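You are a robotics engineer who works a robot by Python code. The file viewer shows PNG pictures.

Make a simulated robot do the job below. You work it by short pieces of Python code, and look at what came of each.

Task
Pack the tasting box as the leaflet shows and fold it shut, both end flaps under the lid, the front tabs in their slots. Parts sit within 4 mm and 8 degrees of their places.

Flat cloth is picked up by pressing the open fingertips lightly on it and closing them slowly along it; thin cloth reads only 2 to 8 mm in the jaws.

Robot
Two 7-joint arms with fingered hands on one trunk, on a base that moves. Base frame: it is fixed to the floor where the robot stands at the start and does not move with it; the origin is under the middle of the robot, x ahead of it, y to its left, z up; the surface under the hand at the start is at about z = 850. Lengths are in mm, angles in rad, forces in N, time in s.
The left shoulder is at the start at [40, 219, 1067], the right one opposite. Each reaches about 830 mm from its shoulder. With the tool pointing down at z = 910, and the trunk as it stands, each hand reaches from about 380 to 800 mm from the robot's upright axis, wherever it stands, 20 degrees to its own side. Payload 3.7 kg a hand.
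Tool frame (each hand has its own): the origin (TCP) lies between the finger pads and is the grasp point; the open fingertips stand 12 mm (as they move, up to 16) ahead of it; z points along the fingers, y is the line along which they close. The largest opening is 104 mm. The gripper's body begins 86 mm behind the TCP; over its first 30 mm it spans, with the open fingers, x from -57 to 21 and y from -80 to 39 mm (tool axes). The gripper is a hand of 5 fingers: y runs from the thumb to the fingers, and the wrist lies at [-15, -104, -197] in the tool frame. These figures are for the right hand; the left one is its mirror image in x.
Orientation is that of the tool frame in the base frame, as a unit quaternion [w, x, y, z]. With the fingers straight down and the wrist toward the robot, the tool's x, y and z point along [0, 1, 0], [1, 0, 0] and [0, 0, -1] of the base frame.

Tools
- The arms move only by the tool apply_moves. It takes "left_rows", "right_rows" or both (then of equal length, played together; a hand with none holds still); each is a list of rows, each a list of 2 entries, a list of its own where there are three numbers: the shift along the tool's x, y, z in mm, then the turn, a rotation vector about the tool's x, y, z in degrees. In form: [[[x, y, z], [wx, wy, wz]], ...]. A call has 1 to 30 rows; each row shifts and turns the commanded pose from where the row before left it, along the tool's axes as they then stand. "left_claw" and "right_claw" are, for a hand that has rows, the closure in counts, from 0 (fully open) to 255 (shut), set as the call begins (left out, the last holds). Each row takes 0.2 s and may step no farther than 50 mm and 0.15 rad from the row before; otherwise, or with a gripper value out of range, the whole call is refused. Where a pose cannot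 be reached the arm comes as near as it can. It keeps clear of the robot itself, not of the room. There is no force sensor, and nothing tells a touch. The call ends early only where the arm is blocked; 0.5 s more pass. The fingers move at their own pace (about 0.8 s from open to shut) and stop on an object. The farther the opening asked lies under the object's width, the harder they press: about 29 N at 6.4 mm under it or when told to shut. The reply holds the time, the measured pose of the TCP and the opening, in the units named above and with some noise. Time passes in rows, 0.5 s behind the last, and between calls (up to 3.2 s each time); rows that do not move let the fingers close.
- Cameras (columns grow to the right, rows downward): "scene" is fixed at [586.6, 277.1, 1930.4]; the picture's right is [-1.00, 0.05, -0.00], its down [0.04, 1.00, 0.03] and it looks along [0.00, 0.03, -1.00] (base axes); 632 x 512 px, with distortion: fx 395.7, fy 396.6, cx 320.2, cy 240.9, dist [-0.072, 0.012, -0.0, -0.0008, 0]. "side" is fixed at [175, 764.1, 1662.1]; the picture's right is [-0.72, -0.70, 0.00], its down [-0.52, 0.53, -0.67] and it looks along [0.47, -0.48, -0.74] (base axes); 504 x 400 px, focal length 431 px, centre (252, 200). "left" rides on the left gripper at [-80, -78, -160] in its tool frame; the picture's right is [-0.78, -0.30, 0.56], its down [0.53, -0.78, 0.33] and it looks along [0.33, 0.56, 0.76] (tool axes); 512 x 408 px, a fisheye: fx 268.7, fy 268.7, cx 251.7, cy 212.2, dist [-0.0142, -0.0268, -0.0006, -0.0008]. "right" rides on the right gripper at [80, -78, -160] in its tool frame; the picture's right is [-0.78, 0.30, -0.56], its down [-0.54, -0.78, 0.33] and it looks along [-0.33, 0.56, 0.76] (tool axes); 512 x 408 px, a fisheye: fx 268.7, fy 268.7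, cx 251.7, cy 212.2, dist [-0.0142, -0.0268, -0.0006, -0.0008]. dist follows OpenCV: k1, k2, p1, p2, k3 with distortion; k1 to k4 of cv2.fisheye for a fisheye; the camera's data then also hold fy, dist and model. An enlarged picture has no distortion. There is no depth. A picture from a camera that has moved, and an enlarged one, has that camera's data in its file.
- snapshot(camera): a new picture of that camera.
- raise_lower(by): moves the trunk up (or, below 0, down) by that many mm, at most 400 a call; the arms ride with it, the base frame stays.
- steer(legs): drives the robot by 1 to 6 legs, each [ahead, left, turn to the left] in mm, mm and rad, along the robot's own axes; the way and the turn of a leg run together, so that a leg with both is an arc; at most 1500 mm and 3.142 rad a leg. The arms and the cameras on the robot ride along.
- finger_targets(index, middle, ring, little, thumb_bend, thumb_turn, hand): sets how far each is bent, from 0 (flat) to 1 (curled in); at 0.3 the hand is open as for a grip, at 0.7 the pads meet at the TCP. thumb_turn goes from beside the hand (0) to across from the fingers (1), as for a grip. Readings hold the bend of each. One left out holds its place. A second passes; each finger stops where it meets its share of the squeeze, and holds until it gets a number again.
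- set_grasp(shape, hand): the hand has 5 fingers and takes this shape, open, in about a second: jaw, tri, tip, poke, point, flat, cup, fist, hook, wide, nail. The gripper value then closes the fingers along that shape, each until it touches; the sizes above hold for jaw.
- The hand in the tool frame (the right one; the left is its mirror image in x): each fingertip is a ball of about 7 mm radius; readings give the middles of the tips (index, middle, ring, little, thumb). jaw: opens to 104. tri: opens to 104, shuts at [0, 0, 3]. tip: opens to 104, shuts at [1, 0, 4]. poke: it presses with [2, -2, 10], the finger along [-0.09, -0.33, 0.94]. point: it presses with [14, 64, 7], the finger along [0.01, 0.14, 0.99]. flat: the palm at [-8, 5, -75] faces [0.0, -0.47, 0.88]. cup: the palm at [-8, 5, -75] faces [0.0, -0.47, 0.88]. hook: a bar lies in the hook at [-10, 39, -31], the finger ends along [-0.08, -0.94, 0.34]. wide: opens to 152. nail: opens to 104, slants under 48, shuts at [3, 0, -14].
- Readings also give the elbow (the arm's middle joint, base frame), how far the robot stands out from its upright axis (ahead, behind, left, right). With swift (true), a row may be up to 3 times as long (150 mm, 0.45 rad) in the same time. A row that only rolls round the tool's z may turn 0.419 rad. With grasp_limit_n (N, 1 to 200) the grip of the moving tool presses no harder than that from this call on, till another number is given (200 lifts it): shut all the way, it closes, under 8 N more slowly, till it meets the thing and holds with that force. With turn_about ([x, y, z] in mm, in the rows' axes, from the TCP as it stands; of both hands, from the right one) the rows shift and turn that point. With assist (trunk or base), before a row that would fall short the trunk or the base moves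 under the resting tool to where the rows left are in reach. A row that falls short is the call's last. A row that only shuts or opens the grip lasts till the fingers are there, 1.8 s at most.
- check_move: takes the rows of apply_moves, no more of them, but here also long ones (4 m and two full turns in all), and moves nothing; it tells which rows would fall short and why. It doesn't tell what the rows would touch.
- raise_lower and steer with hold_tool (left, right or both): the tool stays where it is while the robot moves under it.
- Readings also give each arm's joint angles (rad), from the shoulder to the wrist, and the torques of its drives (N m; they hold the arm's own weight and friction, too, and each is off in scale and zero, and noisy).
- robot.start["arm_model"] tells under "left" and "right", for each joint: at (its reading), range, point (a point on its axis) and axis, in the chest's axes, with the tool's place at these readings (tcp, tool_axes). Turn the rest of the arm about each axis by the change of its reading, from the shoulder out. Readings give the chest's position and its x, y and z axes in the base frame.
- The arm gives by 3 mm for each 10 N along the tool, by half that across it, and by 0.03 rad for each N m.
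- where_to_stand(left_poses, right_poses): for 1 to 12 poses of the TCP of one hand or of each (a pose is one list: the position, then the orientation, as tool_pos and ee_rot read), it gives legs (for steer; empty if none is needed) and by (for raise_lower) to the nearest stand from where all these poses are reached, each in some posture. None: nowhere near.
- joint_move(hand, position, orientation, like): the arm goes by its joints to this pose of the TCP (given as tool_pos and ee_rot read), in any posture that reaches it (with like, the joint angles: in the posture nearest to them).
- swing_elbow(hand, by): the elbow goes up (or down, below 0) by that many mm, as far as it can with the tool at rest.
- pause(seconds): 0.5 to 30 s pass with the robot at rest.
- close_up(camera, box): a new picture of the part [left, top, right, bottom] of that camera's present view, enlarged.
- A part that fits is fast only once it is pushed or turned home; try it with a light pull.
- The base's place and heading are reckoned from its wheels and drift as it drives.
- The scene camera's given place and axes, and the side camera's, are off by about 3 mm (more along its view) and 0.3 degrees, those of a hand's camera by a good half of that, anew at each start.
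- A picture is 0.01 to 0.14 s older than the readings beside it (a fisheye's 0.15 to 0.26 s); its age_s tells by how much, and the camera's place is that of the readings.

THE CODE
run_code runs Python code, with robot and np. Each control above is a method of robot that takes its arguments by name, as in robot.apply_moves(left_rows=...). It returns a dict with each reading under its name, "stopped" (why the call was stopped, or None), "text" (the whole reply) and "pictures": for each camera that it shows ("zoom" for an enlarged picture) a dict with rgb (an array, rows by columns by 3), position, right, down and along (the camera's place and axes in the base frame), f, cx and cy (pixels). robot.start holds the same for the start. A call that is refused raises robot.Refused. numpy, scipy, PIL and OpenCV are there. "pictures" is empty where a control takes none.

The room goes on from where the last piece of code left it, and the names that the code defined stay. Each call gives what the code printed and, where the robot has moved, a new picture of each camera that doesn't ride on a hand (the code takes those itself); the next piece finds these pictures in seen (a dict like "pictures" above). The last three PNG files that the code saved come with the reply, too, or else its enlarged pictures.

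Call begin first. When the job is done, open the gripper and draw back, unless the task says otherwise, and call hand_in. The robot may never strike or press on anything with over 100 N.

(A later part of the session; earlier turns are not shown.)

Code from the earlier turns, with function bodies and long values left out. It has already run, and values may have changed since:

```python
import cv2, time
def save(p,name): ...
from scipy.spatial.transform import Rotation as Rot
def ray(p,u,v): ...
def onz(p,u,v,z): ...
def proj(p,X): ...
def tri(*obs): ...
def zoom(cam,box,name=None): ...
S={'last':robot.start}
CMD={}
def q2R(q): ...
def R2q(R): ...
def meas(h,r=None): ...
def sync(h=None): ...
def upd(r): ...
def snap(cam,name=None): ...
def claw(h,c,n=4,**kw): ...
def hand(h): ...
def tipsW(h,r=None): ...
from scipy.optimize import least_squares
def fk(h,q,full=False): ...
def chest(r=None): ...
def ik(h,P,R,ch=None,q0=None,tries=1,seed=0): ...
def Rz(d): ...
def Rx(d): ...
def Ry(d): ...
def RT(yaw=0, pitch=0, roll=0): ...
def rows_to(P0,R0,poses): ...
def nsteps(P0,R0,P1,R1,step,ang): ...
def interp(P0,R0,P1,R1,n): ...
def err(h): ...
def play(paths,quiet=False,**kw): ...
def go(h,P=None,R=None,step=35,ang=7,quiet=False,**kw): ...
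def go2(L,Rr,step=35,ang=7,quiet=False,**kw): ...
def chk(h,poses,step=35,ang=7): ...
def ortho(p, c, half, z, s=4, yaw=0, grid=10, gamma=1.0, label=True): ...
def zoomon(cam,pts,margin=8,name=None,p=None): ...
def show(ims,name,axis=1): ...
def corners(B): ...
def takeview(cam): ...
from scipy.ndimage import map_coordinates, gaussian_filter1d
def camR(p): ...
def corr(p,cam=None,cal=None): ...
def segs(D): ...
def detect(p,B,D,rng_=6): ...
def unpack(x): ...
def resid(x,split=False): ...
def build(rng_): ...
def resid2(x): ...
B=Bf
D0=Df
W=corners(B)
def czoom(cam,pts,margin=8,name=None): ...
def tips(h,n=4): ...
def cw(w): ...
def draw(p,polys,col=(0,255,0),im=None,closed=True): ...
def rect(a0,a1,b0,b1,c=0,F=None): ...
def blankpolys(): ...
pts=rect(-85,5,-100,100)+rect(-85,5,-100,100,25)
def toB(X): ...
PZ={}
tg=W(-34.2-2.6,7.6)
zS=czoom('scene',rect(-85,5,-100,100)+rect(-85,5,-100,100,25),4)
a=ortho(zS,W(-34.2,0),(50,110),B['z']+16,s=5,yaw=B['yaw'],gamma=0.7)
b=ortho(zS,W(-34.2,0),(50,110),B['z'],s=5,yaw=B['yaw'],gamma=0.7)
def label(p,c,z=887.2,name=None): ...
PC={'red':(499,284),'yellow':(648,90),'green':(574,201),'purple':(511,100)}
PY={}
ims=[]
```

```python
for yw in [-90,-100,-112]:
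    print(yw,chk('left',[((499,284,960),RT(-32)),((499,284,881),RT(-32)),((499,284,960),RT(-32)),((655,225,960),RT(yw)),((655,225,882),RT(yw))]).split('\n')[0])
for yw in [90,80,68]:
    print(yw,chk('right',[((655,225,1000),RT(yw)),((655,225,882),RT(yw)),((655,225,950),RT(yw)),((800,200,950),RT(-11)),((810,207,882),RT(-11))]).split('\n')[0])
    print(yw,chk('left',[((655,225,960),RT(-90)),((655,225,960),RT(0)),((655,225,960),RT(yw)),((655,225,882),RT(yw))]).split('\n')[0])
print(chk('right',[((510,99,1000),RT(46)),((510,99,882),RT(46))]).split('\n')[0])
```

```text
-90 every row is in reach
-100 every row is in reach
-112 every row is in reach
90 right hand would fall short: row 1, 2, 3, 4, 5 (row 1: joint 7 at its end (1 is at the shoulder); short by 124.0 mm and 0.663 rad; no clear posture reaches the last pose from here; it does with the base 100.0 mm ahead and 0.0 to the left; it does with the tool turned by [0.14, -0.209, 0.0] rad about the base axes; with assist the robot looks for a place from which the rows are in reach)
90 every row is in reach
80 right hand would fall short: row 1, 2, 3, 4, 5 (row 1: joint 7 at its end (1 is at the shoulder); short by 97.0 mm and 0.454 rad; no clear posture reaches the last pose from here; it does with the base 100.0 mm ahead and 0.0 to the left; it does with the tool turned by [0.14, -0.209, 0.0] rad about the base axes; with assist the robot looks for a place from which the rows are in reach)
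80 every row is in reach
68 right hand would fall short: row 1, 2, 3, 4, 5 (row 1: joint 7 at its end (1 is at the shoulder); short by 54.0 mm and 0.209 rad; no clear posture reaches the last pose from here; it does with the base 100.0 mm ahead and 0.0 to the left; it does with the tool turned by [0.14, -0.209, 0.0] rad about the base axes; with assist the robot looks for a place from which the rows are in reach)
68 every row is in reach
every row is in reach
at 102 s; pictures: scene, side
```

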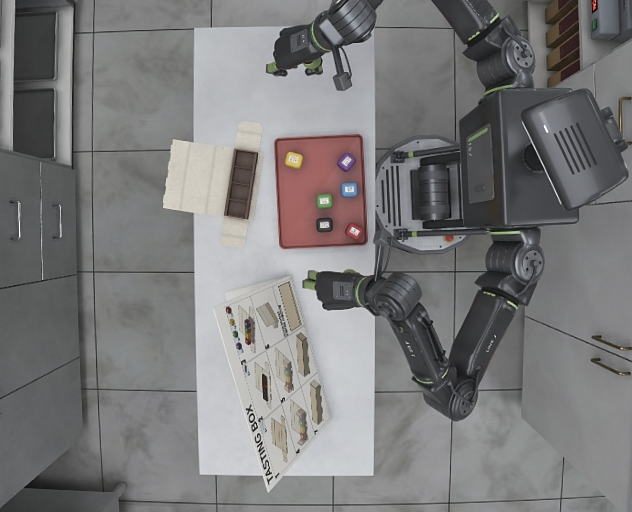

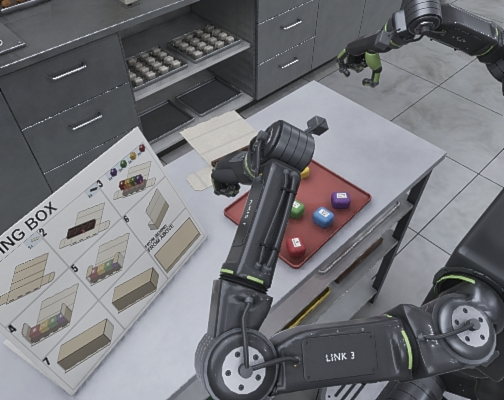

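```python
def avgpose(h,n=2):
    Ps=[];Rs=[]
    for k in range(n):
        upd(robot.pause(seconds=0.5)); P,R=meas(h); Ps.append(P);Rs.append(R)
    return np.mean(Ps,0),Rot.from_matrix(np.array(Rs)).mean().as_matrix()
def fine(h,P,R,step=35,n=2):
    go(h,P,R,step=step,quiet=True); CMD[h]=avgpose(h,n); go(h,P,R,quiet=True)
def pick(h,c,yaw,zg=881.5,op=58):
    claw(h,cw(op),n=1)
    go(h,(c[0],c[1],960),RT(yaw),quiet=True); fine(h,(c[0],c[1],905),RT(yaw),step=20)
    go(h,(c[0],c[1],zg),step=8)
    claw(h,255,n=6,grasp_limit_n=8); hand(h); P=meas(h)[0]
    go(h,(c[0],c[1],950),step=15,quiet=True); print('held',S['last'][h+'_gripper_width'],'grasp at',P)
def release(h,op=56,up=950):
    claw(h,cw(op),n=5); P=CMD[h][0]; go(h,(P[0],P[1],P[2]+25),step=8,quiet=True); go(h,(P[0],P[1],up),quiet=True)
go('right',(600,-110,1080),RT(0),quiet=True)
pick('left',PC['red'],PY['red'])
a=czoom('left',[meas('left')[0]+d for d in np.array([[-40,-40,-30],[40,40,10],[-40,40,0],[40,-40,0]])],10,'a.png')
```

```text
left at [497.4 283.3 880.5] err [-1.2 -1.  -1. ] [-0.1  0.2 -0.2]
left tri w 39.0 bend [0.55, 0.56, 1.0, 1.0, 0.55, 1.0] tips [[-8.5, 26.3, 3.7], [9.6, 25.7, 4.5], [24.5, -6.0, -63.5], [37.3, -6.0, -70.6], [0.2, -28.9, 2.9]]
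held 39.0 grasp at [497.3 283.3 880.7]
at 113 s; pictures: scene, side, a.png
```

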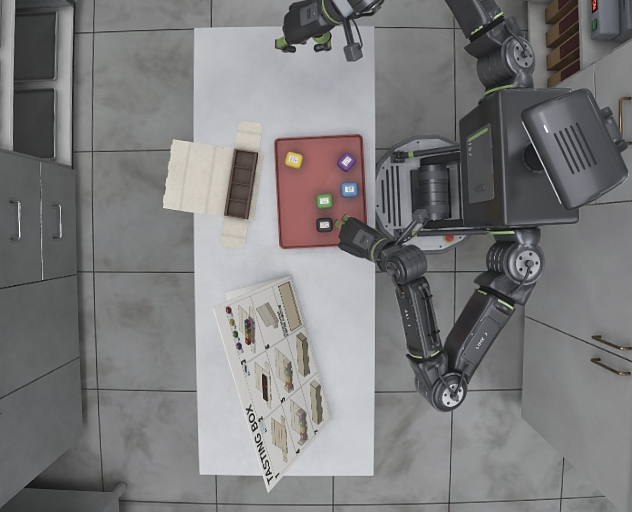

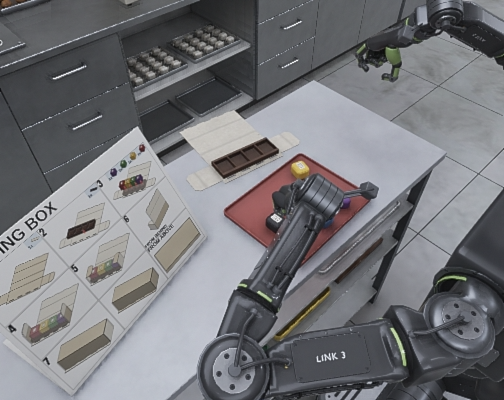

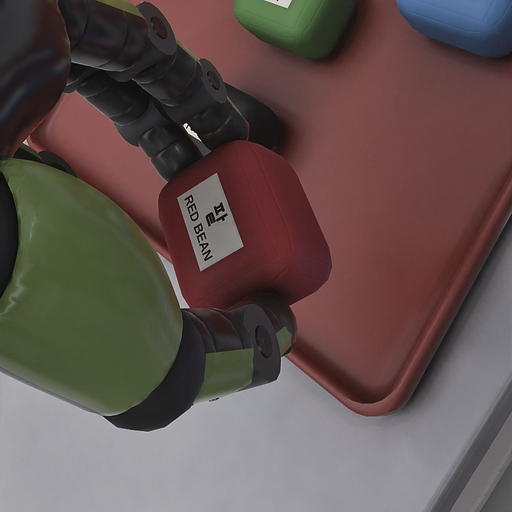

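```python
go('left',(655,225,950),RT(-100),quiet=True); fine('left',(655,225,900),RT(-100),step=15); go('left',(655,225,881),step=5)
release('left',op=58,up=960)
go('left',(640,240,980),RT(0),quiet=True); go('left',(600,350,1020),RT(0),quiet=True)
def findpiece(c,z=887.2):
    zz=czoom('scene',[(c[0]-40,c[1]-40,880),(c[0]+40,c[1]+40,880),(c[0]-40,c[1]+40,880),(c[0]+40,c[1]-40,880)],15)
    cc,yw,sz,im=label(zz,c,z); print(cc,round(yw,1),sz); return cc,yw,im
cc,yw,im=findpiece((655,225)); show(im,'a.png')
```

```text
left at [654.1 223.6 881.6] err [-0.9 -1.4  0.6] [ 0.1  0.1 -0.2]
[655.6 224.2] 80.4 (22.301034927368164, 14.286054611206055)
at 129 s; pictures: scene, side, a.png
```

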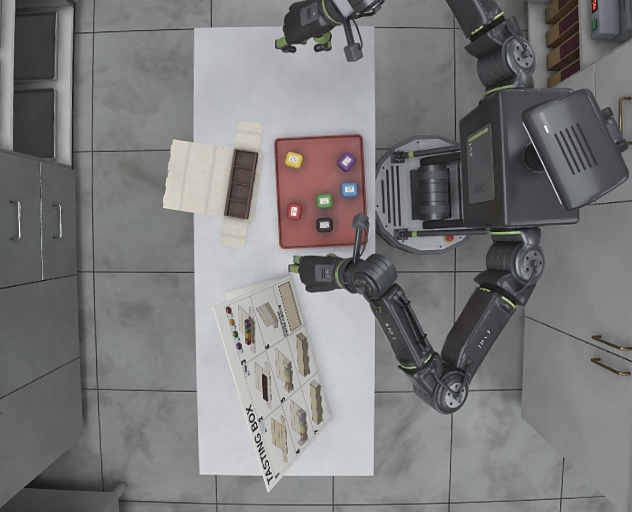

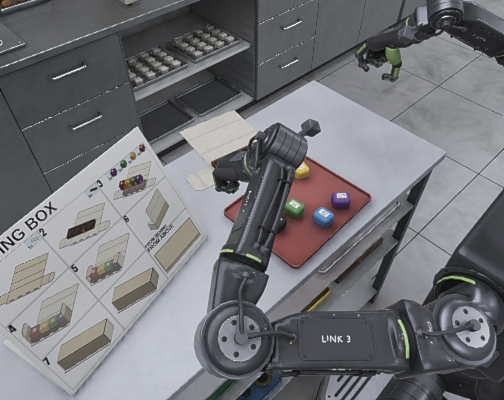

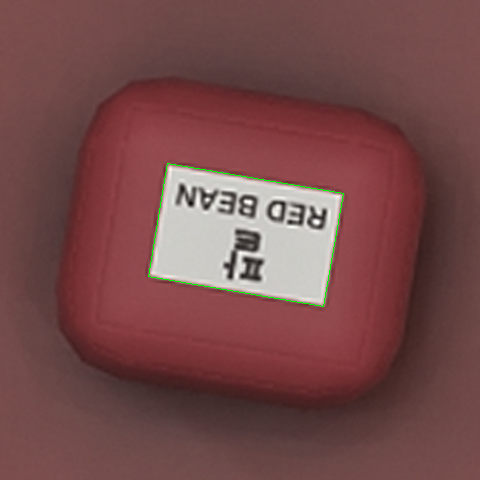

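```python
def label2(p,c,z,yaw0):
    s=8; im=ortho(p,c,(20,20),z,s=s,grid=0); g=im.min(2).astype(np.uint8); n=320
    rr=np.hypot(*np.meshgrid(np.arange(n)-n/2,np.arange(n)-n/2))
    th,_=cv2.threshold(g[rr<130],0,255,cv2.THRESH_OTSU)
    m=((g>th)&(rr<140)).astype(np.uint8); m=cv2.morphologyEx(m,cv2.MORPH_CLOSE,np.ones((7,7),np.uint8))
    cs,_=cv2.findContours(m,cv2.RETR_EXTERNAL,cv2.CHAIN_APPROX_NONE); cn=max(cs,key=cv2.contourArea)
    (u,v),(w,h),an=cv2.minAreaRect(cn); bx=cv2.boxPoints(((u,v),(w,h),an))
    e=bx[1]-bx[0] if np.linalg.norm(bx[1]-bx[0])>np.linalg.norm(bx[2]-bx[1]) else bx[2]-bx[1]
    yaw=np.degrees(np.arctan2(-e[0],-e[1])); yaw=(yaw-yaw0+90)%180-90+yaw0
    cv2.polylines(im,[bx.astype(np.int32)],True,(0,255,0),1)
    return np.array([c[0]+20-(v+.5)/s,c[1]+20-(u+.5)/s]),float(yaw),(max(w,h)/s,min(w,h)/s),im
def box3(c,r=25,z0=-25,z1=10): return [np.array(c)+[i*r,j*r,k] for i in(-1,1) for j in(-1,1) for k in(z0,z1)]
GR={}
def pick(h,c,yaw,zg=881.5,op=58):
    claw(h,cw(op),n=1)
    go(h,(c[0],c[1],960),RT(yaw),quiet=True); fine(h,(c[0],c[1],905),RT(yaw),step=20)
    go(h,(c[0],c[1],zg),step=8)
    claw(h,255,n=6,grasp_limit_n=8); P,R=avgpose(h,2); GR['dz']=887.2-P[2]
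    z=czoom(h,box3(P),5); cc,yw,sz,im=label2(z,P,887.2,yaw); print('on tray: label-TCP',cc-P[:2],round(yw-yaw,1),np.round(sz,1),'dz',GR['dz'])
    go(h,(c[0],c[1],950),step=15,quiet=True); print('held',S['last'][h+'_gripper_width'])
    return im
IY=B['yaw']-0.4
def pocket(b): return W(-35,0)+Rz(IY)@np.array([0,b,0])
def hover(h,b):
    t=pocket(b); go(h,(t[0],t[1],950),RT(IY),quiet=True); fine(h,(t[0],t[1],900),RT(IY),step=15)
    P,R=avgpose(h,1); z=czoom(h,box3(P,35,-45),5); cc,yw,sz,im=label2(z,P,P[2]+GR['dz'],IY)
    off=Rz(IY)[:2,:2].T@(cc-t[:2]); print('label-pocket',off,'yaw',round(yw-IY,1),np.round(sz,1),'tcp-pocket',Rz(IY)[:2,:2].T@(P-t)[:2])
    F=lambda a,b_,c:t+Rz(IY)@np.array([a,b_,c])
    return off,yw-IY,[im,draw(z,[rect(-24.3,24.3,-20.8,20.8,16,F)])]
PC['red']=cc
im0=pick('left',cc,80.4)
off,dy,ims=hover('left',66.8); show([im0]+ims,'a.png')
```

```text
left at [655.6 225.3 882.3] err [0.  1.1 0.8] [ 0.3 -0.3  0.3]
on tray: label-TCP [-2.9  2.5] -0.5 [22.1 14.1] dz 4.75
held 38.9
label-pocket [0.1 0.6] yaw -1.9 [21.8 14.1] tcp-pocket [-0.8 -1.6]
at 148 s; pictures: scene, side, a.png
```

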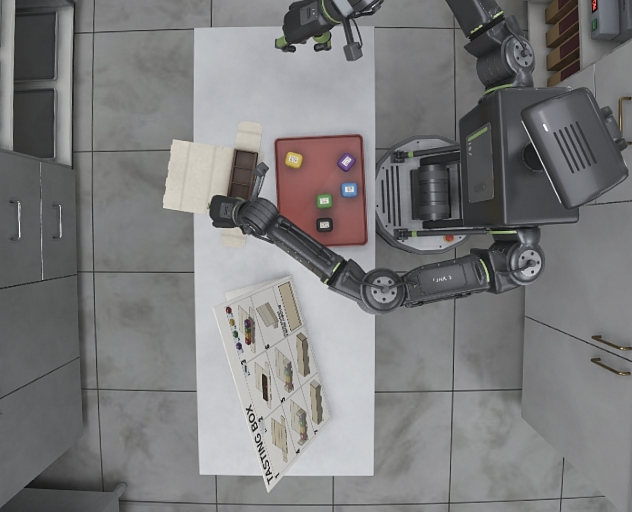

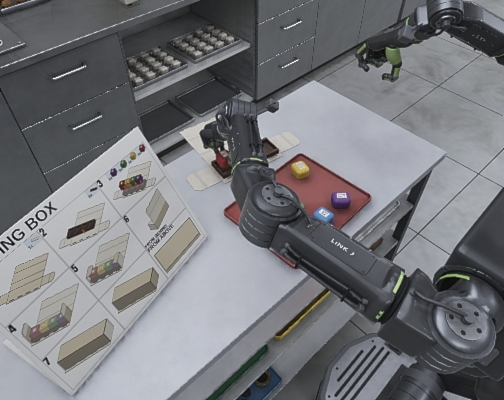

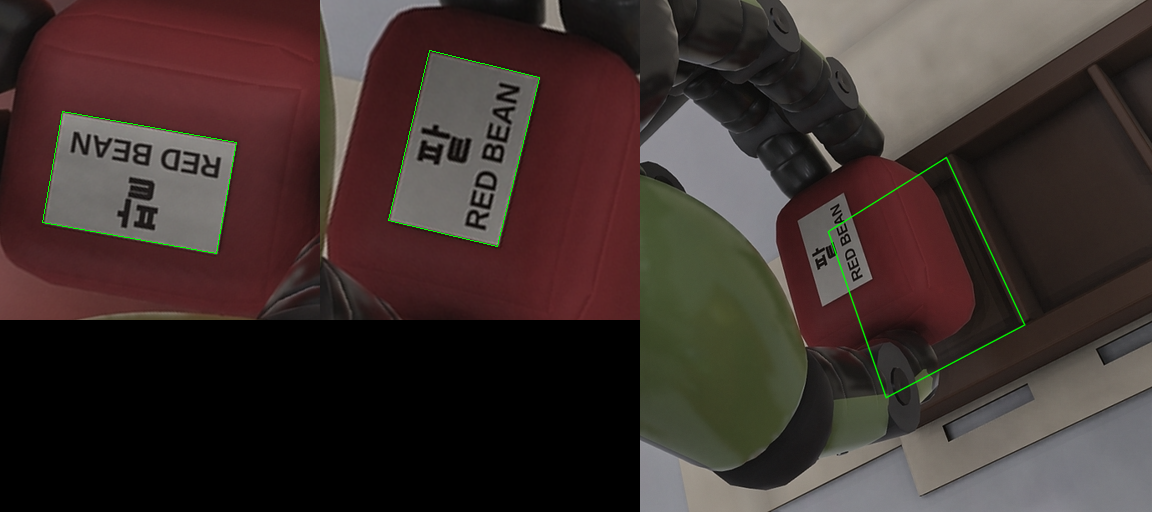

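```python
t=pocket(66.8); F=lambda a,b_,c:t+Rz(IY)@np.array([a,b_,c])
P=meas('left')[0]; zb_=P[2]+GR['dz']-B['z']
ims=[]
for cam in ['side','right']:
    z=czoom(cam,box3(t,35,0,55),3); im=draw(z,[rect(-24.3,24.3,-20.8,20.8,16,F)]); im=draw(z,[rect(-11,11,-7,7,zb_,F)],(0,255,255),im); ims.append(im)
show(ims,'a.png')
```

```text
at 148 s; pictures: a.png
```

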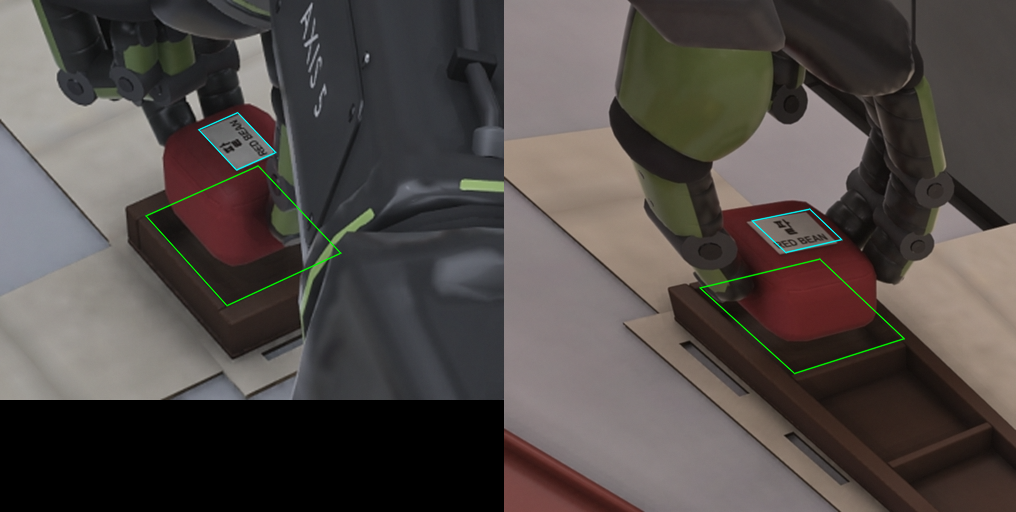

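```python
def place(h,off,dy):
    P=CMD[h][0]-Rz(IY)@np.r_[off,0]; R=Rz(-dy)@CMD[h][1]; zg=887.2-GR['dz']
    go(h,P,R,quiet=True)
    go(h,(P[0],P[1],zg+8),step=4); e0=err(h)[0]
    go(h,(P[0],P[1],zg+1),step=2.5); P1,_=avgpose(h,1); print('err',P1-CMD[h][0])
place('left',off,dy*0.8)
release('left',op=57,up=960); go('left',(680,300,1020),RT(0),quiet=True)
def boxtop(name='a.png',z=36,half=(50,110),s=5):
    zS=czoom('scene',rect(-85,5,-100,100)+rect(-85,5,-100,100,50),4)
    show(ortho(zS,W(-34.2,0),half,B['z']+z,s=s,yaw=B['yaw'],gamma=0.8),name); return zS
boxtop(); czoom('side',box3(pocket(66.8),45,0,40),3,'b.png');
```

```text
left at [810.9 206.3 890.7] err [ 0.8 -1.   0.2] [-0.1  0.3 -0.2]
left at [809.6 205.8 883.9] err [-0.5 -1.5  0.4] [ 0.   0.3 -0.2]
err [-0.2 -1.2  0.1]
at 156 s; pictures: scene, side, a.png, b.png
```

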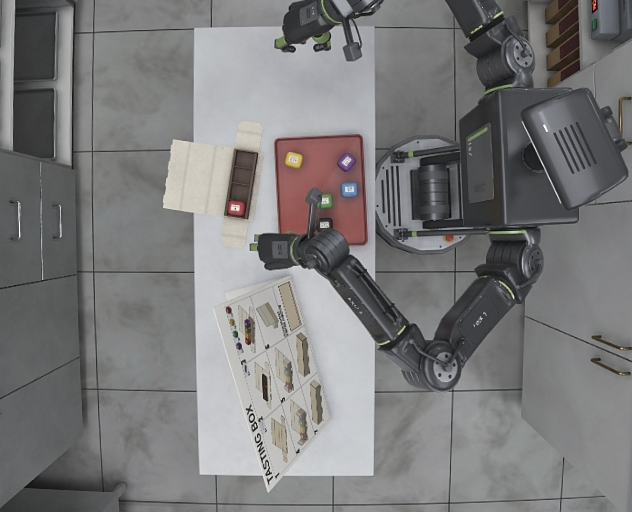

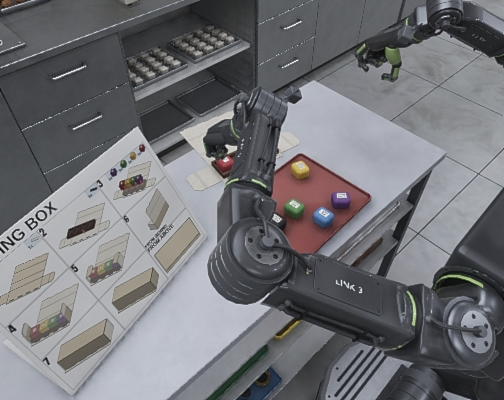

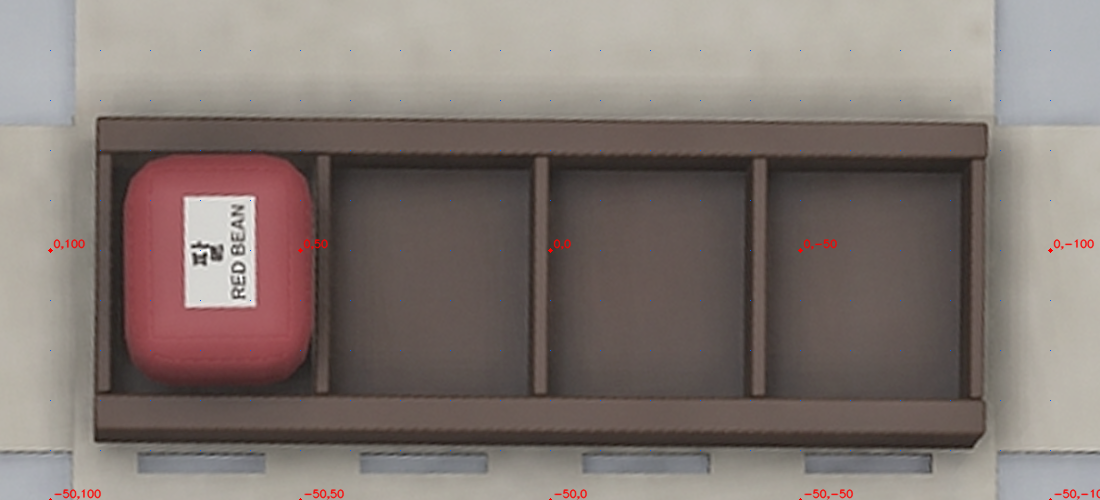

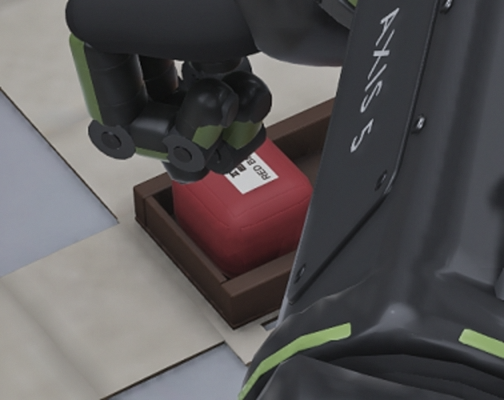

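```python
go('left',(560,420,1080),RT(0),quiet=True)
upd(robot.set_grasp(shape='tri',hand='right'))
cc,yw,im=findpiece(PC['yellow'])
im0=pick('right',cc,yw)
off,dy,ims=hover('right',22.3); show([im0]+ims,'a.png')
def cross(h,b,cams,name='b.png'):
    t=pocket(b); F=lambda a,b_,c:t+Rz(IY)@np.array([a,b_,c])
    P=meas(h)[0]; zb_=P[2]+GR['dz']-B['z']; ims=[]
    for cam in cams:
        z=czoom(cam,box3(t,35,0,55),3); im=draw(z,[rect(-24.3,24.3,-20.8,20.8,16,F)]); im=draw(z,[rect(-11,11,-7,7,zb_,F)],(0,255,255),im); ims.append(im)
    show(ims,name)
cross('right',22.3,['side','left'])
```

```text
[650.   87.6] -18.6 (22.144617080688477, 14.168048858642578)
right at [650.3  87.1 882.2] err [ 0.3 -0.5  0.7] [-0.2  0.   0. ]
on tray: label-TCP [ 0.6 -1.7] 0.9 [22.3 14.3] dz 5.0
held 37.8
label-pocket [-0.9 -1.1] yaw 0.0 [22.2 14.2] tcp-pocket [ 0.8 -0.7]
at 178 s; pictures: scene, side, a.png, b.png
```

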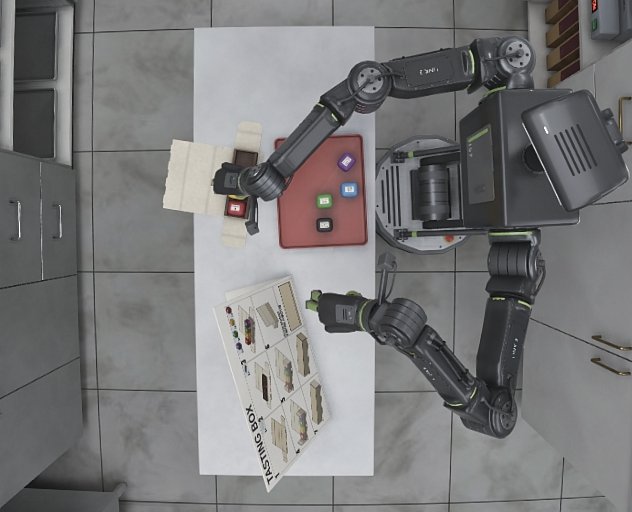

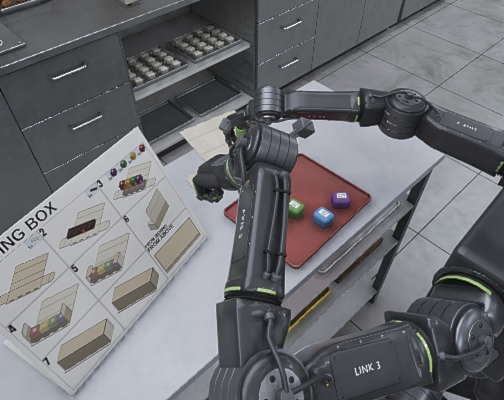

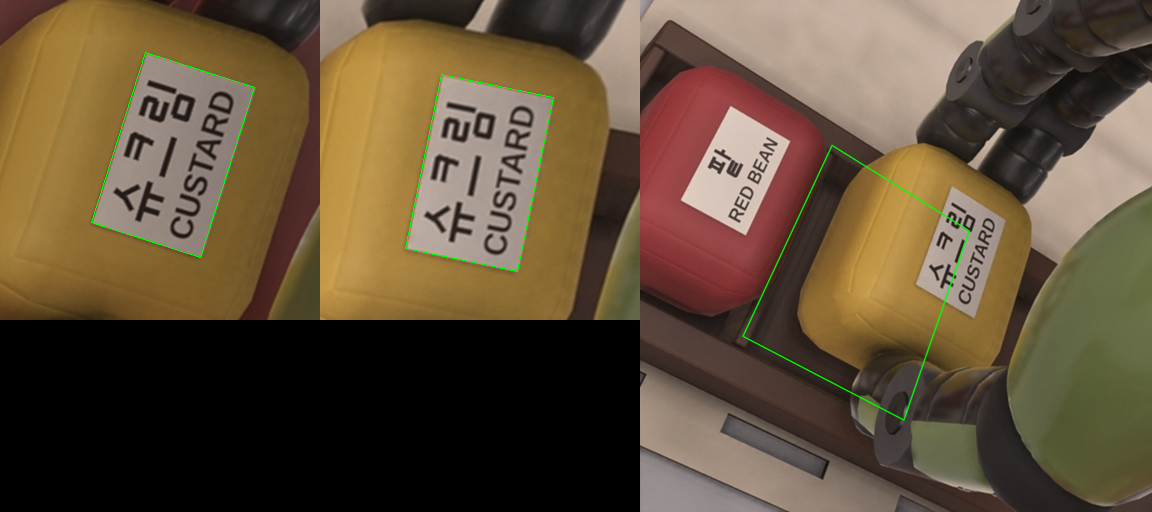

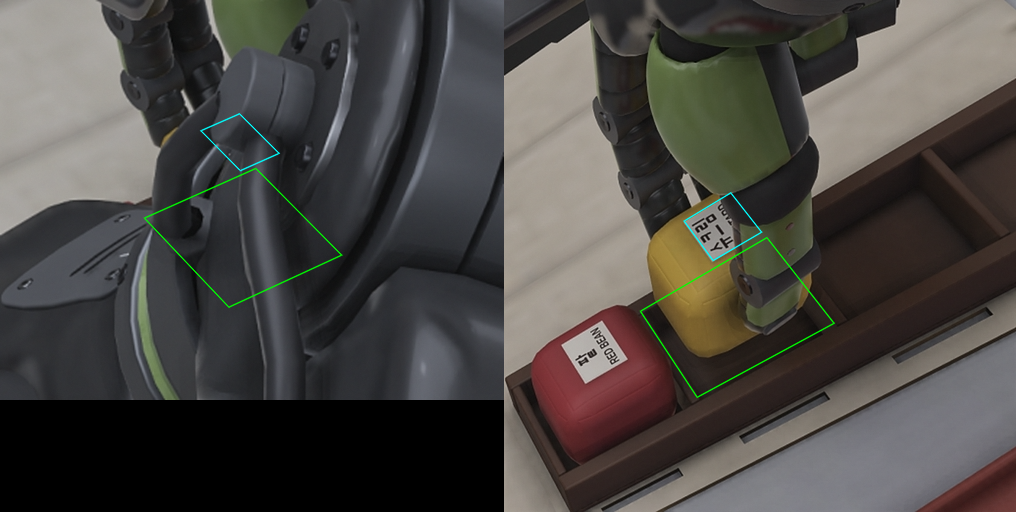

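```python
place('right',off*0.7,dy*0.8)
release('right',op=57,up=960); go('right',(680,20,1000),RT(0),quiet=True)
boxtop('c.png')
cc,yw,im=findpiece(PC['green'])
im0=pick('right',cc,yw)
off,dy,ims=hover('right',-22.3); show([im0]+ims,'a.png')
cross('right',-22.3,['left'])
```

```text
right at [803.3 165.  893.3] err [1.3 0.1 3.1] [ 0.1  0.2 -0.3]
right at [802.  165.5 885.3] err [0.  0.6 2.1] [ 0.2  0.3 -0.2]
err [0.1 0.6 2. ]
[574.2 200.8] 1.4 (22.221181869506836, 14.229928016662598)
right at [575.  200.  880.2] err [ 0.8 -0.8 -1.3] [ 0.2  0.2 -0.3]
on tray: label-TCP [-0.4  0.5] 0.4 [22.3 14.2] dz 7.100000000000023
held 38.4
label-pocket [-1.8 -1.4] yaw 1.0 [22.4 14.3] tcp-pocket [-1.4  0.2]
at 204 s; pictures: scene, side, c.png, a.png, b.png
```

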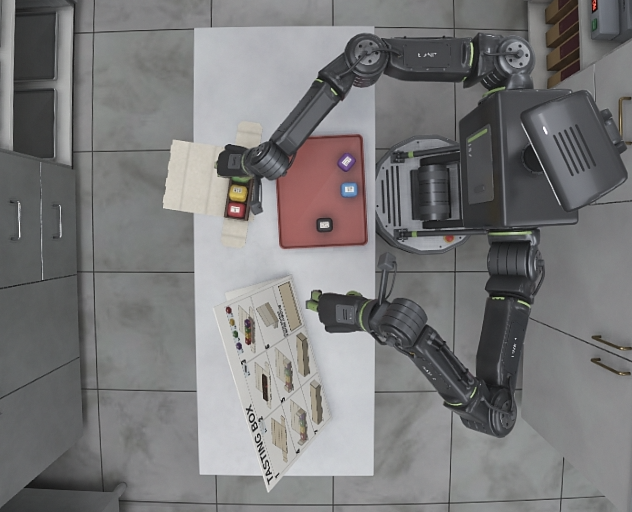

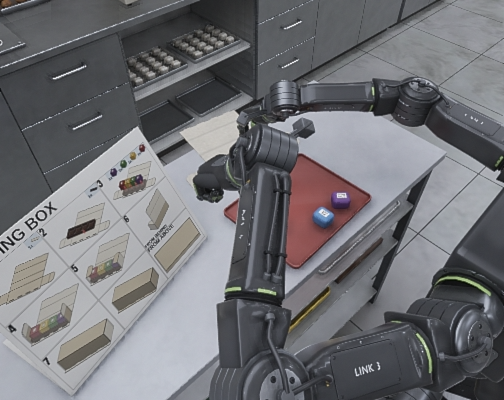

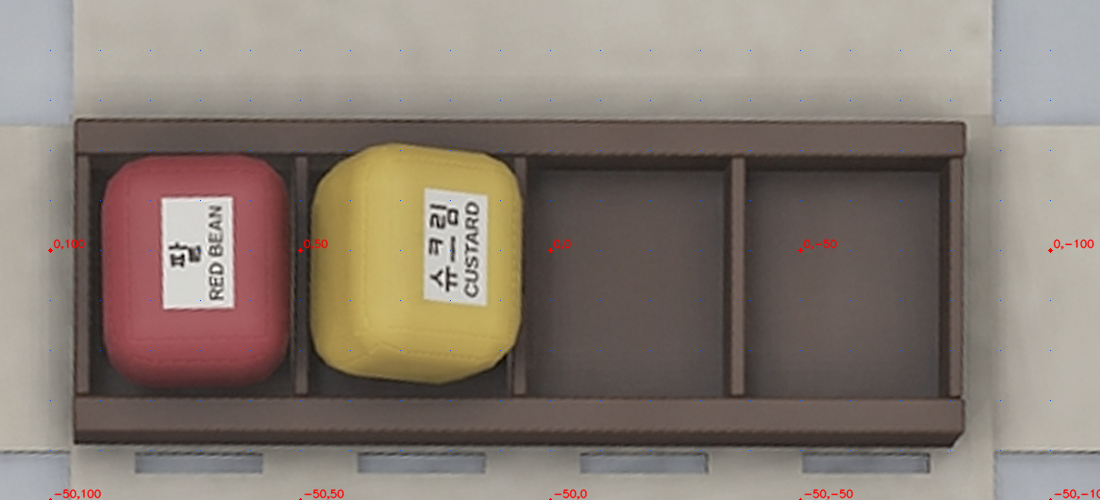

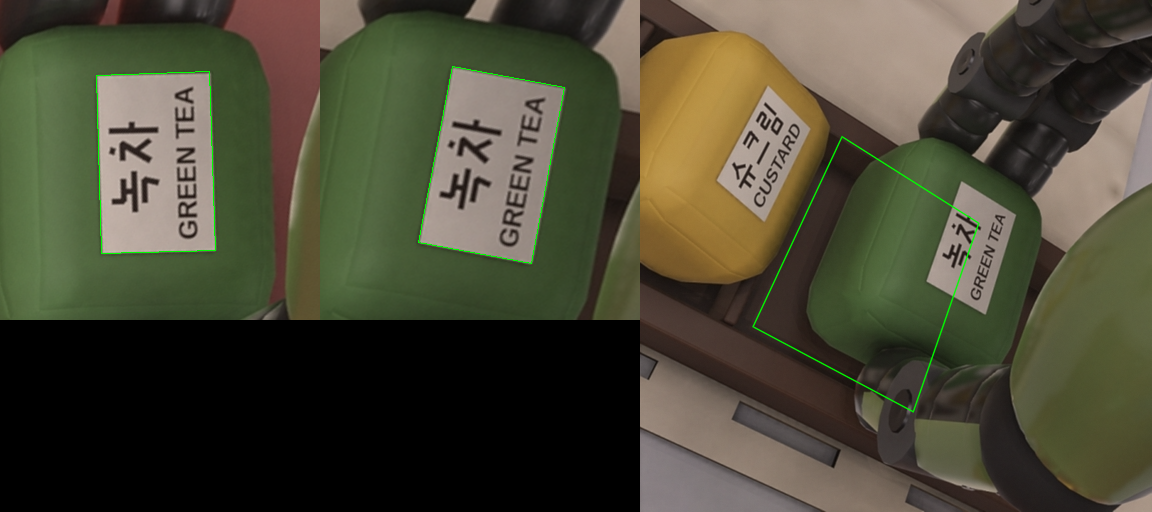

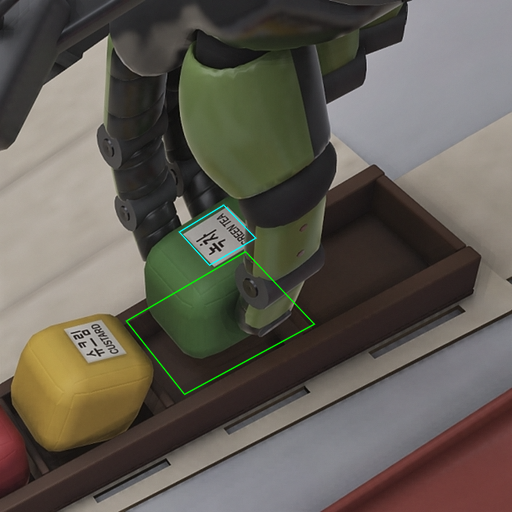

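```python
t=CMD['right'][0]; go('right',(t[0],t[1],950),quiet=True); go('right',(720,10,970),RT(0),quiet=True)
go('left',(700,290,1000),RT(-11),quiet=True); robot.pause(seconds=0.5)
c=pocket(24)
PZ={cam:czoom(cam,box3(c,40,0,45),3) for cam in ['left','right','scene']}
show([PZ['left']['rgb'],PZ['right']['rgb']],'a.png'); show(PZ['scene']['rgb'],'b.png')
```

```text
at 209 s; pictures: scene, side, a.png, b.png
```

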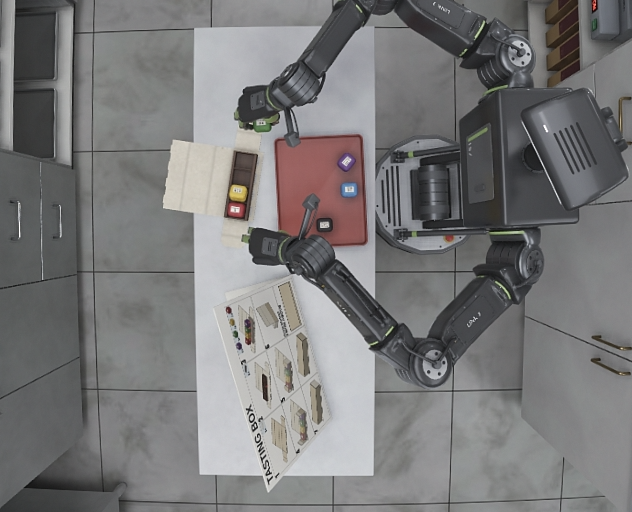

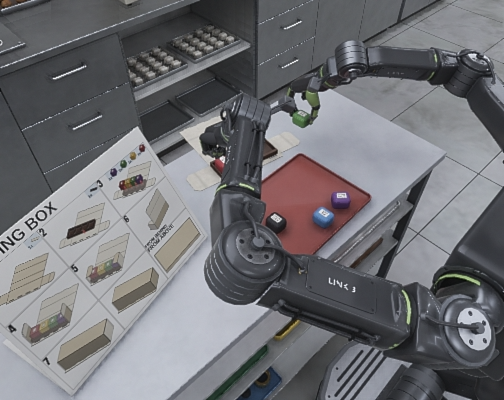

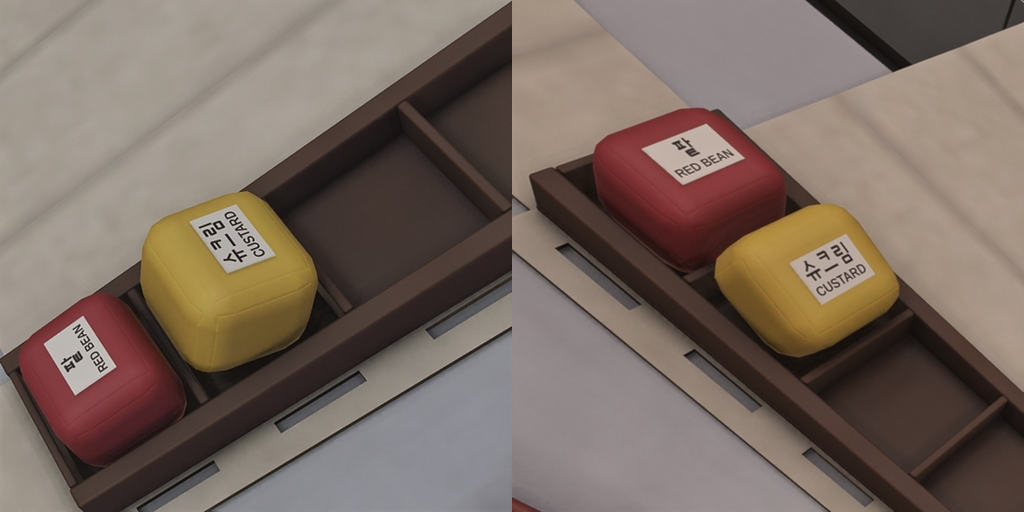

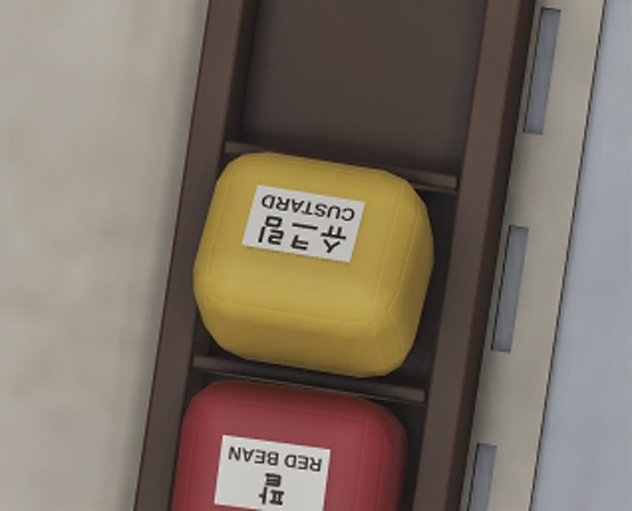

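```python
LC=np.array([[11.1,7.1,0],[11.1,-7.1,0],[-11.1,-7.1,0],[-11.1,7.1,0]])
def label_edges(p,c,R,s=10):
    # edge pixels of the white label near pose (c,R); returns list of (side,u,v)
    im=np.asarray(p['rgb']).astype(float).min(2); out=[]; H,Wd=im.shape
    t=np.arange(-3,3.01,0.05)
    for i,(ax,sg,val,r) in enumerate([(0,1,11.1,5.5),(0,-1,-11.1,5.5),(1,1,7.1,9.5),(1,-1,-7.1,9.5)]):
        for u in np.linspace(-r,r,7):
            L=np.zeros((len(t),3)); L[:,ax]=val+sg*t; L[:,1-ax]=u; uv=proj(p,c+L@R.T)
            if uv.min()<1 or uv[:,0].max()>Wd-2 or uv[:,1].max()>H-2: continue
            pr=map_coordinates(im,[uv[:,1],uv[:,0]],order=1); g=-gaussian_filter1d(pr,3,order=1)
            hi=pr.max(); lo=pr[-12:].mean()
            if hi-lo<35: continue
            k=np.where(pr>(hi+lo)/2)[0].max()
            if k>len(t)-8: continue
            out.append((i,*uv[k]))
    return np.array(out)
def labelfit(ps,c,R,iters=3,zprior=None):
    c=np.array(c,float)
    for it in range(iters):
        E=[(p,label_edges(p,c,R)) for p in ps]; E=[(p,e) for p,e in E if len(e)>6]
        def f(x):
            cc=c+x[:3]; RR=Rot.from_rotvec(np.radians(x[3:6])).as_matrix()@R; out=[]
            for j,(p,e) in enumerate(E):
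                w=np.stack([(e[:,1]-p['cx'])/p['f'],(e[:,2]-p['cy'])/p['f'],np.ones(len(e))],1)@camR(p).T
                o=p['position']+camR(p)[:,:2]@x[6+2*j:8+2*j]
                n=RR[:,2]; X=o+w*(((cc-o)@n)/(w@n))[:,None]; L=(X-cc)@RR; i=e[:,0].astype(int)
                out.append((L[np.arange(len(L)),i//2]-np.array([11.1,-11.1,7.1,-7.1])[i])/0.1); out.append(x[6+2*j:8+2*j]/0.7)
            if zprior is not None: out.append([(cc[2]-zprior)/0.7])
            out.append(x[3:5]/30)
            return np.concatenate(out)
        o=least_squares(f,np.zeros(6+2*len(E)),loss='soft_l1',f_scale=1.5); c=c+o.x[:3]; R=Rot.from_rotvec(np.radians(o.x[3:6])).as_matrix()@R
    return c,R,[len(e) for p,e in E],o.x[6:]
def rpy(R): return Rot.from_matrix(Rz(B['yaw']).T@R).as_euler('xyz',degrees=True)
cs=[tri((PZ['left'],*l),(PZ['right'],*r),(PZ['scene'],*s_))[0] for l,r,s_ in [((190,222),(333,234),(243,244)),((236,205),(363,274),(257,184)),((276,255),(309,306),(364,202)),((226,274),(277,263),(350,262))]]
print(np.array([toB(c) for c in cs]))
cy,Ry_,n,sh=labelfit(list(PZ.values()),np.mean(cs,0),Rz(IY)@Rx(20)); print(toB(cy),rpy(Ry_),n,sh)
cr,Rr_,n,sh=labelfit(list(PZ.values()),W(-35,70.5,36),Rz(IY)); print(toB(cr),rpy(Rr_),n,sh)
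```

```text
[[-24.   25.4  42.3]
 [-23.6  12.7  36.1]
 [-45.5  12.8  35.9]
 [-45.5  25.8  42.1]]
[-33.9  19.6  37.6] [25.1  0.3 -0.3] [28, 28, 28] [ 0.2  1.1  0.3  0.2 -0.4  0.5]
[-34.1  71.4  33. ] [-0.2  0.2  0.9] [28, 28, 20] [ 0.1  1.2  0.2 -0.  -0.3  0.9]
at 209 s; pictures: none, as the robot has not moved
```

```python
go('right',(660,-110,990),RT(0),quiet=True)
Rg=RT(B['yaw'],0,24); nz=Rg[:,2]
g=W(-34.3,19.3,39)+nz*(9.5-4)
print(chk('left',[(g-nz*60,Rg),(g,Rg)]).split('\n')[0])
claw('left',cw(58),n=1)
go('left',g-nz*70,Rg,quiet=True); fine('left',g-nz*25,Rg,step=15); go('left',g,step=5)
czoom('left',box3(g,35,-35,10),3,'a.png'); czoom('right',box3(g,45,-35,30),3,'b.png');
```

```text
every row is in reach
left at [801.3 163.5 886.2] err [-0.3  0.1  1.1] [ 0.1 -0.1  0.1]
at 218 s; pictures: scene, side, a.png, b.png
```

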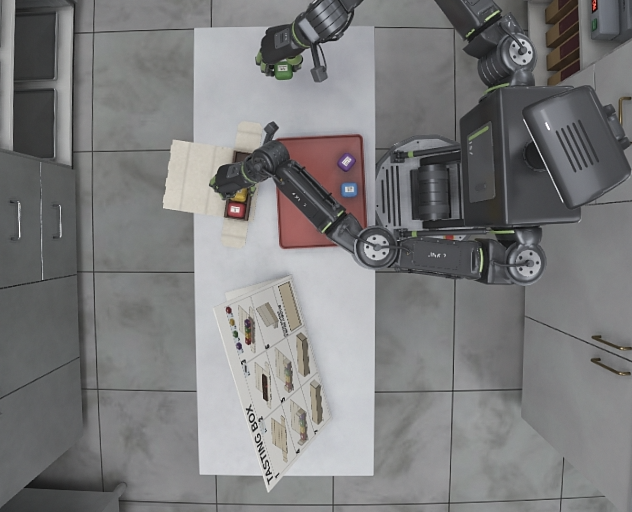

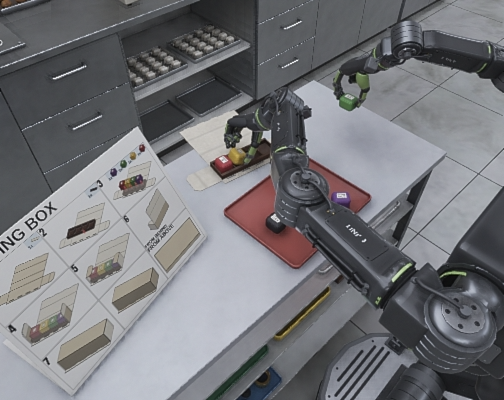

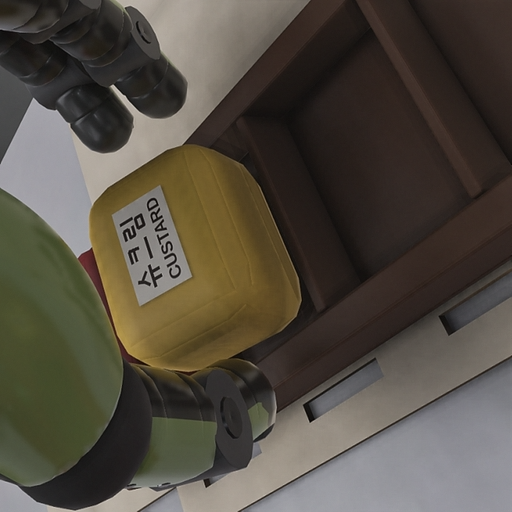

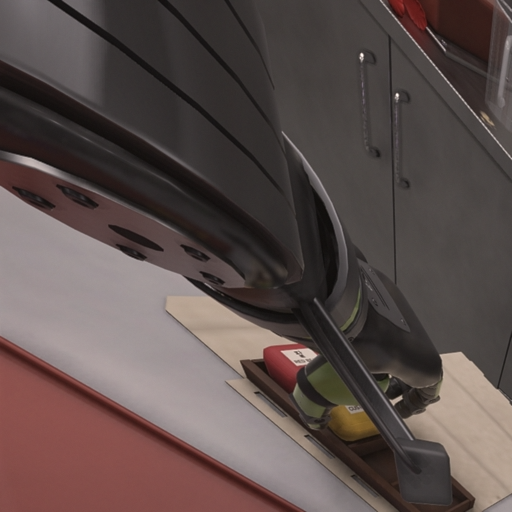

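```python
claw('left',255,n=6,grasp_limit_n=8); hand('left')
go('left',g-nz*8+[0,0,8],step=4,quiet=True); go('left',g-nz*8+[0,0,60],step=12,quiet=True)
go('left',(655,225,950),RT(-11),quiet=True); fine('left',(655,225,900),RT(-11),step=15)
P,R=avgpose('left',1); ps=[czoom('left',box3(P),5),czoom('right',box3(P),5)]
c_,R_,n,sh=labelfit(ps[:1],P+[0,0,5.5],Rz(-11),zprior=P[2]+5.5); print(c_-P,rpy(R_),n)
show([p['rgb'] for p in ps],'a.png')
```

```text
left tri w 40.2 bend [0.56, 0.56, 1.0, 1.0, 0.54, 1.0] tips [[-8.0, 25.2, 4.3], [9.5, 25.2, 5.0], [25.1, -7.0, -64.9], [35.9, -6.7, -70.4], [-0.6, -29.5, 3.0]]
[3.  2.3 4.9] [-2.7  1.2 -0.3] [28]
at 227 s; pictures: scene, side, a.png
```

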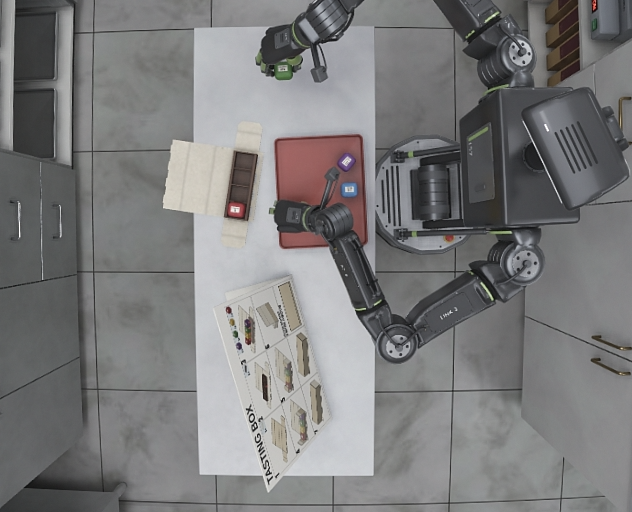

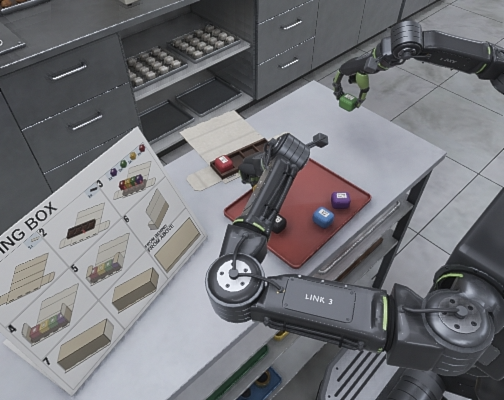

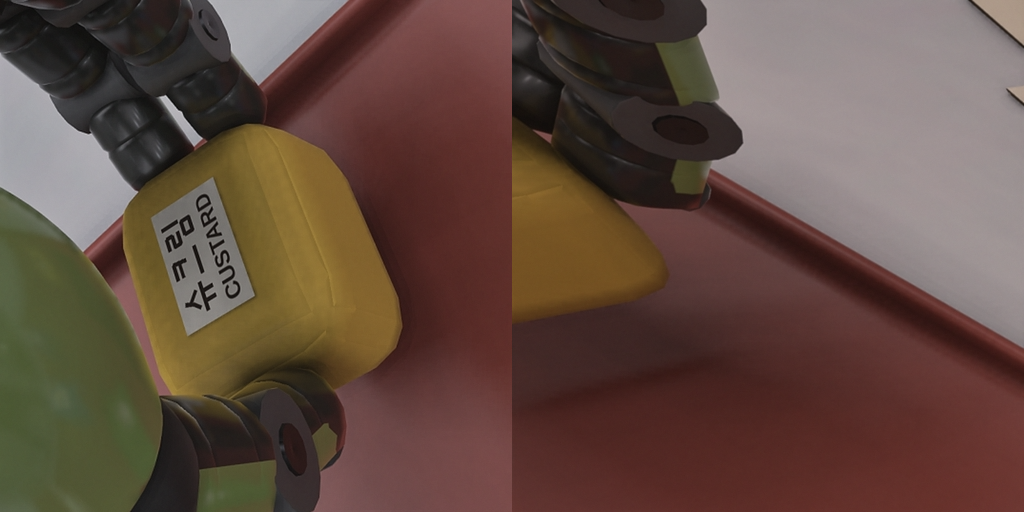

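```python
go('left',(655,225,882.5),step=5); release('left',op=58,up=960); go('left',(620,340,1020),RT(0),quiet=True)
def edgefit(ps,F0,seglist,z,rng_=3,sign=1,chan=None,free=(0,1,2)):
    # seglist: (axis, outward sign, value, (from,to)); sign=+1 inside brighter
    x=np.zeros(3); t=np.arange(-rng_,rng_+.01,0.1); O,yaw=np.array(F0[0],float),F0[1]; E=[]
    for p in ps:
        im=np.asarray(p['rgb']).astype(float); ch=(im[...,0]+im[...,1])/2-0.35*im[...,2] if chan is None else chan(im); H,Wd=ch.shape
        for ax,sg,val,(r0,r1) in seglist:
            for u in np.linspace(r0,r1,max(3,int(abs(r1-r0)/6))):
                L=np.zeros((len(t),3)); L[:,ax]=val+sg*t; L[:,1-ax]=u; X=L@Rz(yaw).T+[O[0],O[1],z]; uv=proj(p,X)
                if uv.min()<2 or uv[:,0].max()>Wd-3 or uv[:,1].max()>H-3: continue
                g=-sign*gaussian_filter1d(map_coordinates(ch,[uv[:,1],uv[:,0]],order=1),3,order=1); k=int(np.argmax(g[3:-3]))+3
                if g[k]>0.6: E.append((ax,val,*L[k][:2]))
    E=np.array(E); ax=E[:,0].astype(int)
    def f(x):
        L=(E[:,2:4]-x[:2])@Rz(x[2])[:2,:2]; return L[np.arange(len(L)),ax]-E[:,1]
    o=least_squares(f,x,loss='cauchy',f_scale=0.3)
    return o.x,len(E),float(np.median(np.abs(o.fun)))
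def track_blank(parts=None,rng_=4):
    global W
    ps=[czoom('scene',rect(-85,5,-180,0),4),czoom('scene',rect(-85,5,0,180),4),czoom('scene',rect(0,180,-100,100),4)]
    sg=segs(D0) if parts is None else [segs(D0)[i] for i in parts]
    x,n,m=edgefit(ps,((B['x'],B['y']),B['yaw']),sg,B['z'],rng_); o=W(x[0],x[1]); B['x'],B['y']=o[:2]; B['yaw']+=x[2]; W=corners(B)
    print('blank moved',x,n,round(m,2),'now',np.array([B['x'],B['y'],B['yaw']]))
INS=[-35,4.4,-0.4]
def track_insert(cam='scene',rng_=3):
    global IY
    ps=[czoom(cam,rect(-75,5,-100,100,16),4)]
    x,n,m=edgefit(ps,(W(INS[0],INS[1]),B['yaw']+INS[2]),[(0,1,31.6,(-88,88)),(1,1,90.8,(-28,28)),(1,-1,-90.8,(-28,28))],B['z']+16,rng_,sign=-1)
    INS[0]+=x[0];INS[1]+=x[1];INS[2]+=x[2]; IY=B['yaw']+INS[2]; print('insert',np.array(INS),n,round(m,2))
def pocket(b): return W(INS[0],INS[1])+Rz(IY)@np.array([0,b,0])
track_blank(); track_insert(); boxtop(z=16)
```

```text
left at [656.2 225.  881.1] err [ 1.2  0.  -1.4] [ 0.   0.3 -0.4]
blank moved [ 0.1  0.6 -0. ] 159 0.07 now [831.1 136.1 -11.4]
insert [-34.9   4.3  -0.1] 47 0.03
at 234 s; pictures: scene, side, a.png
```

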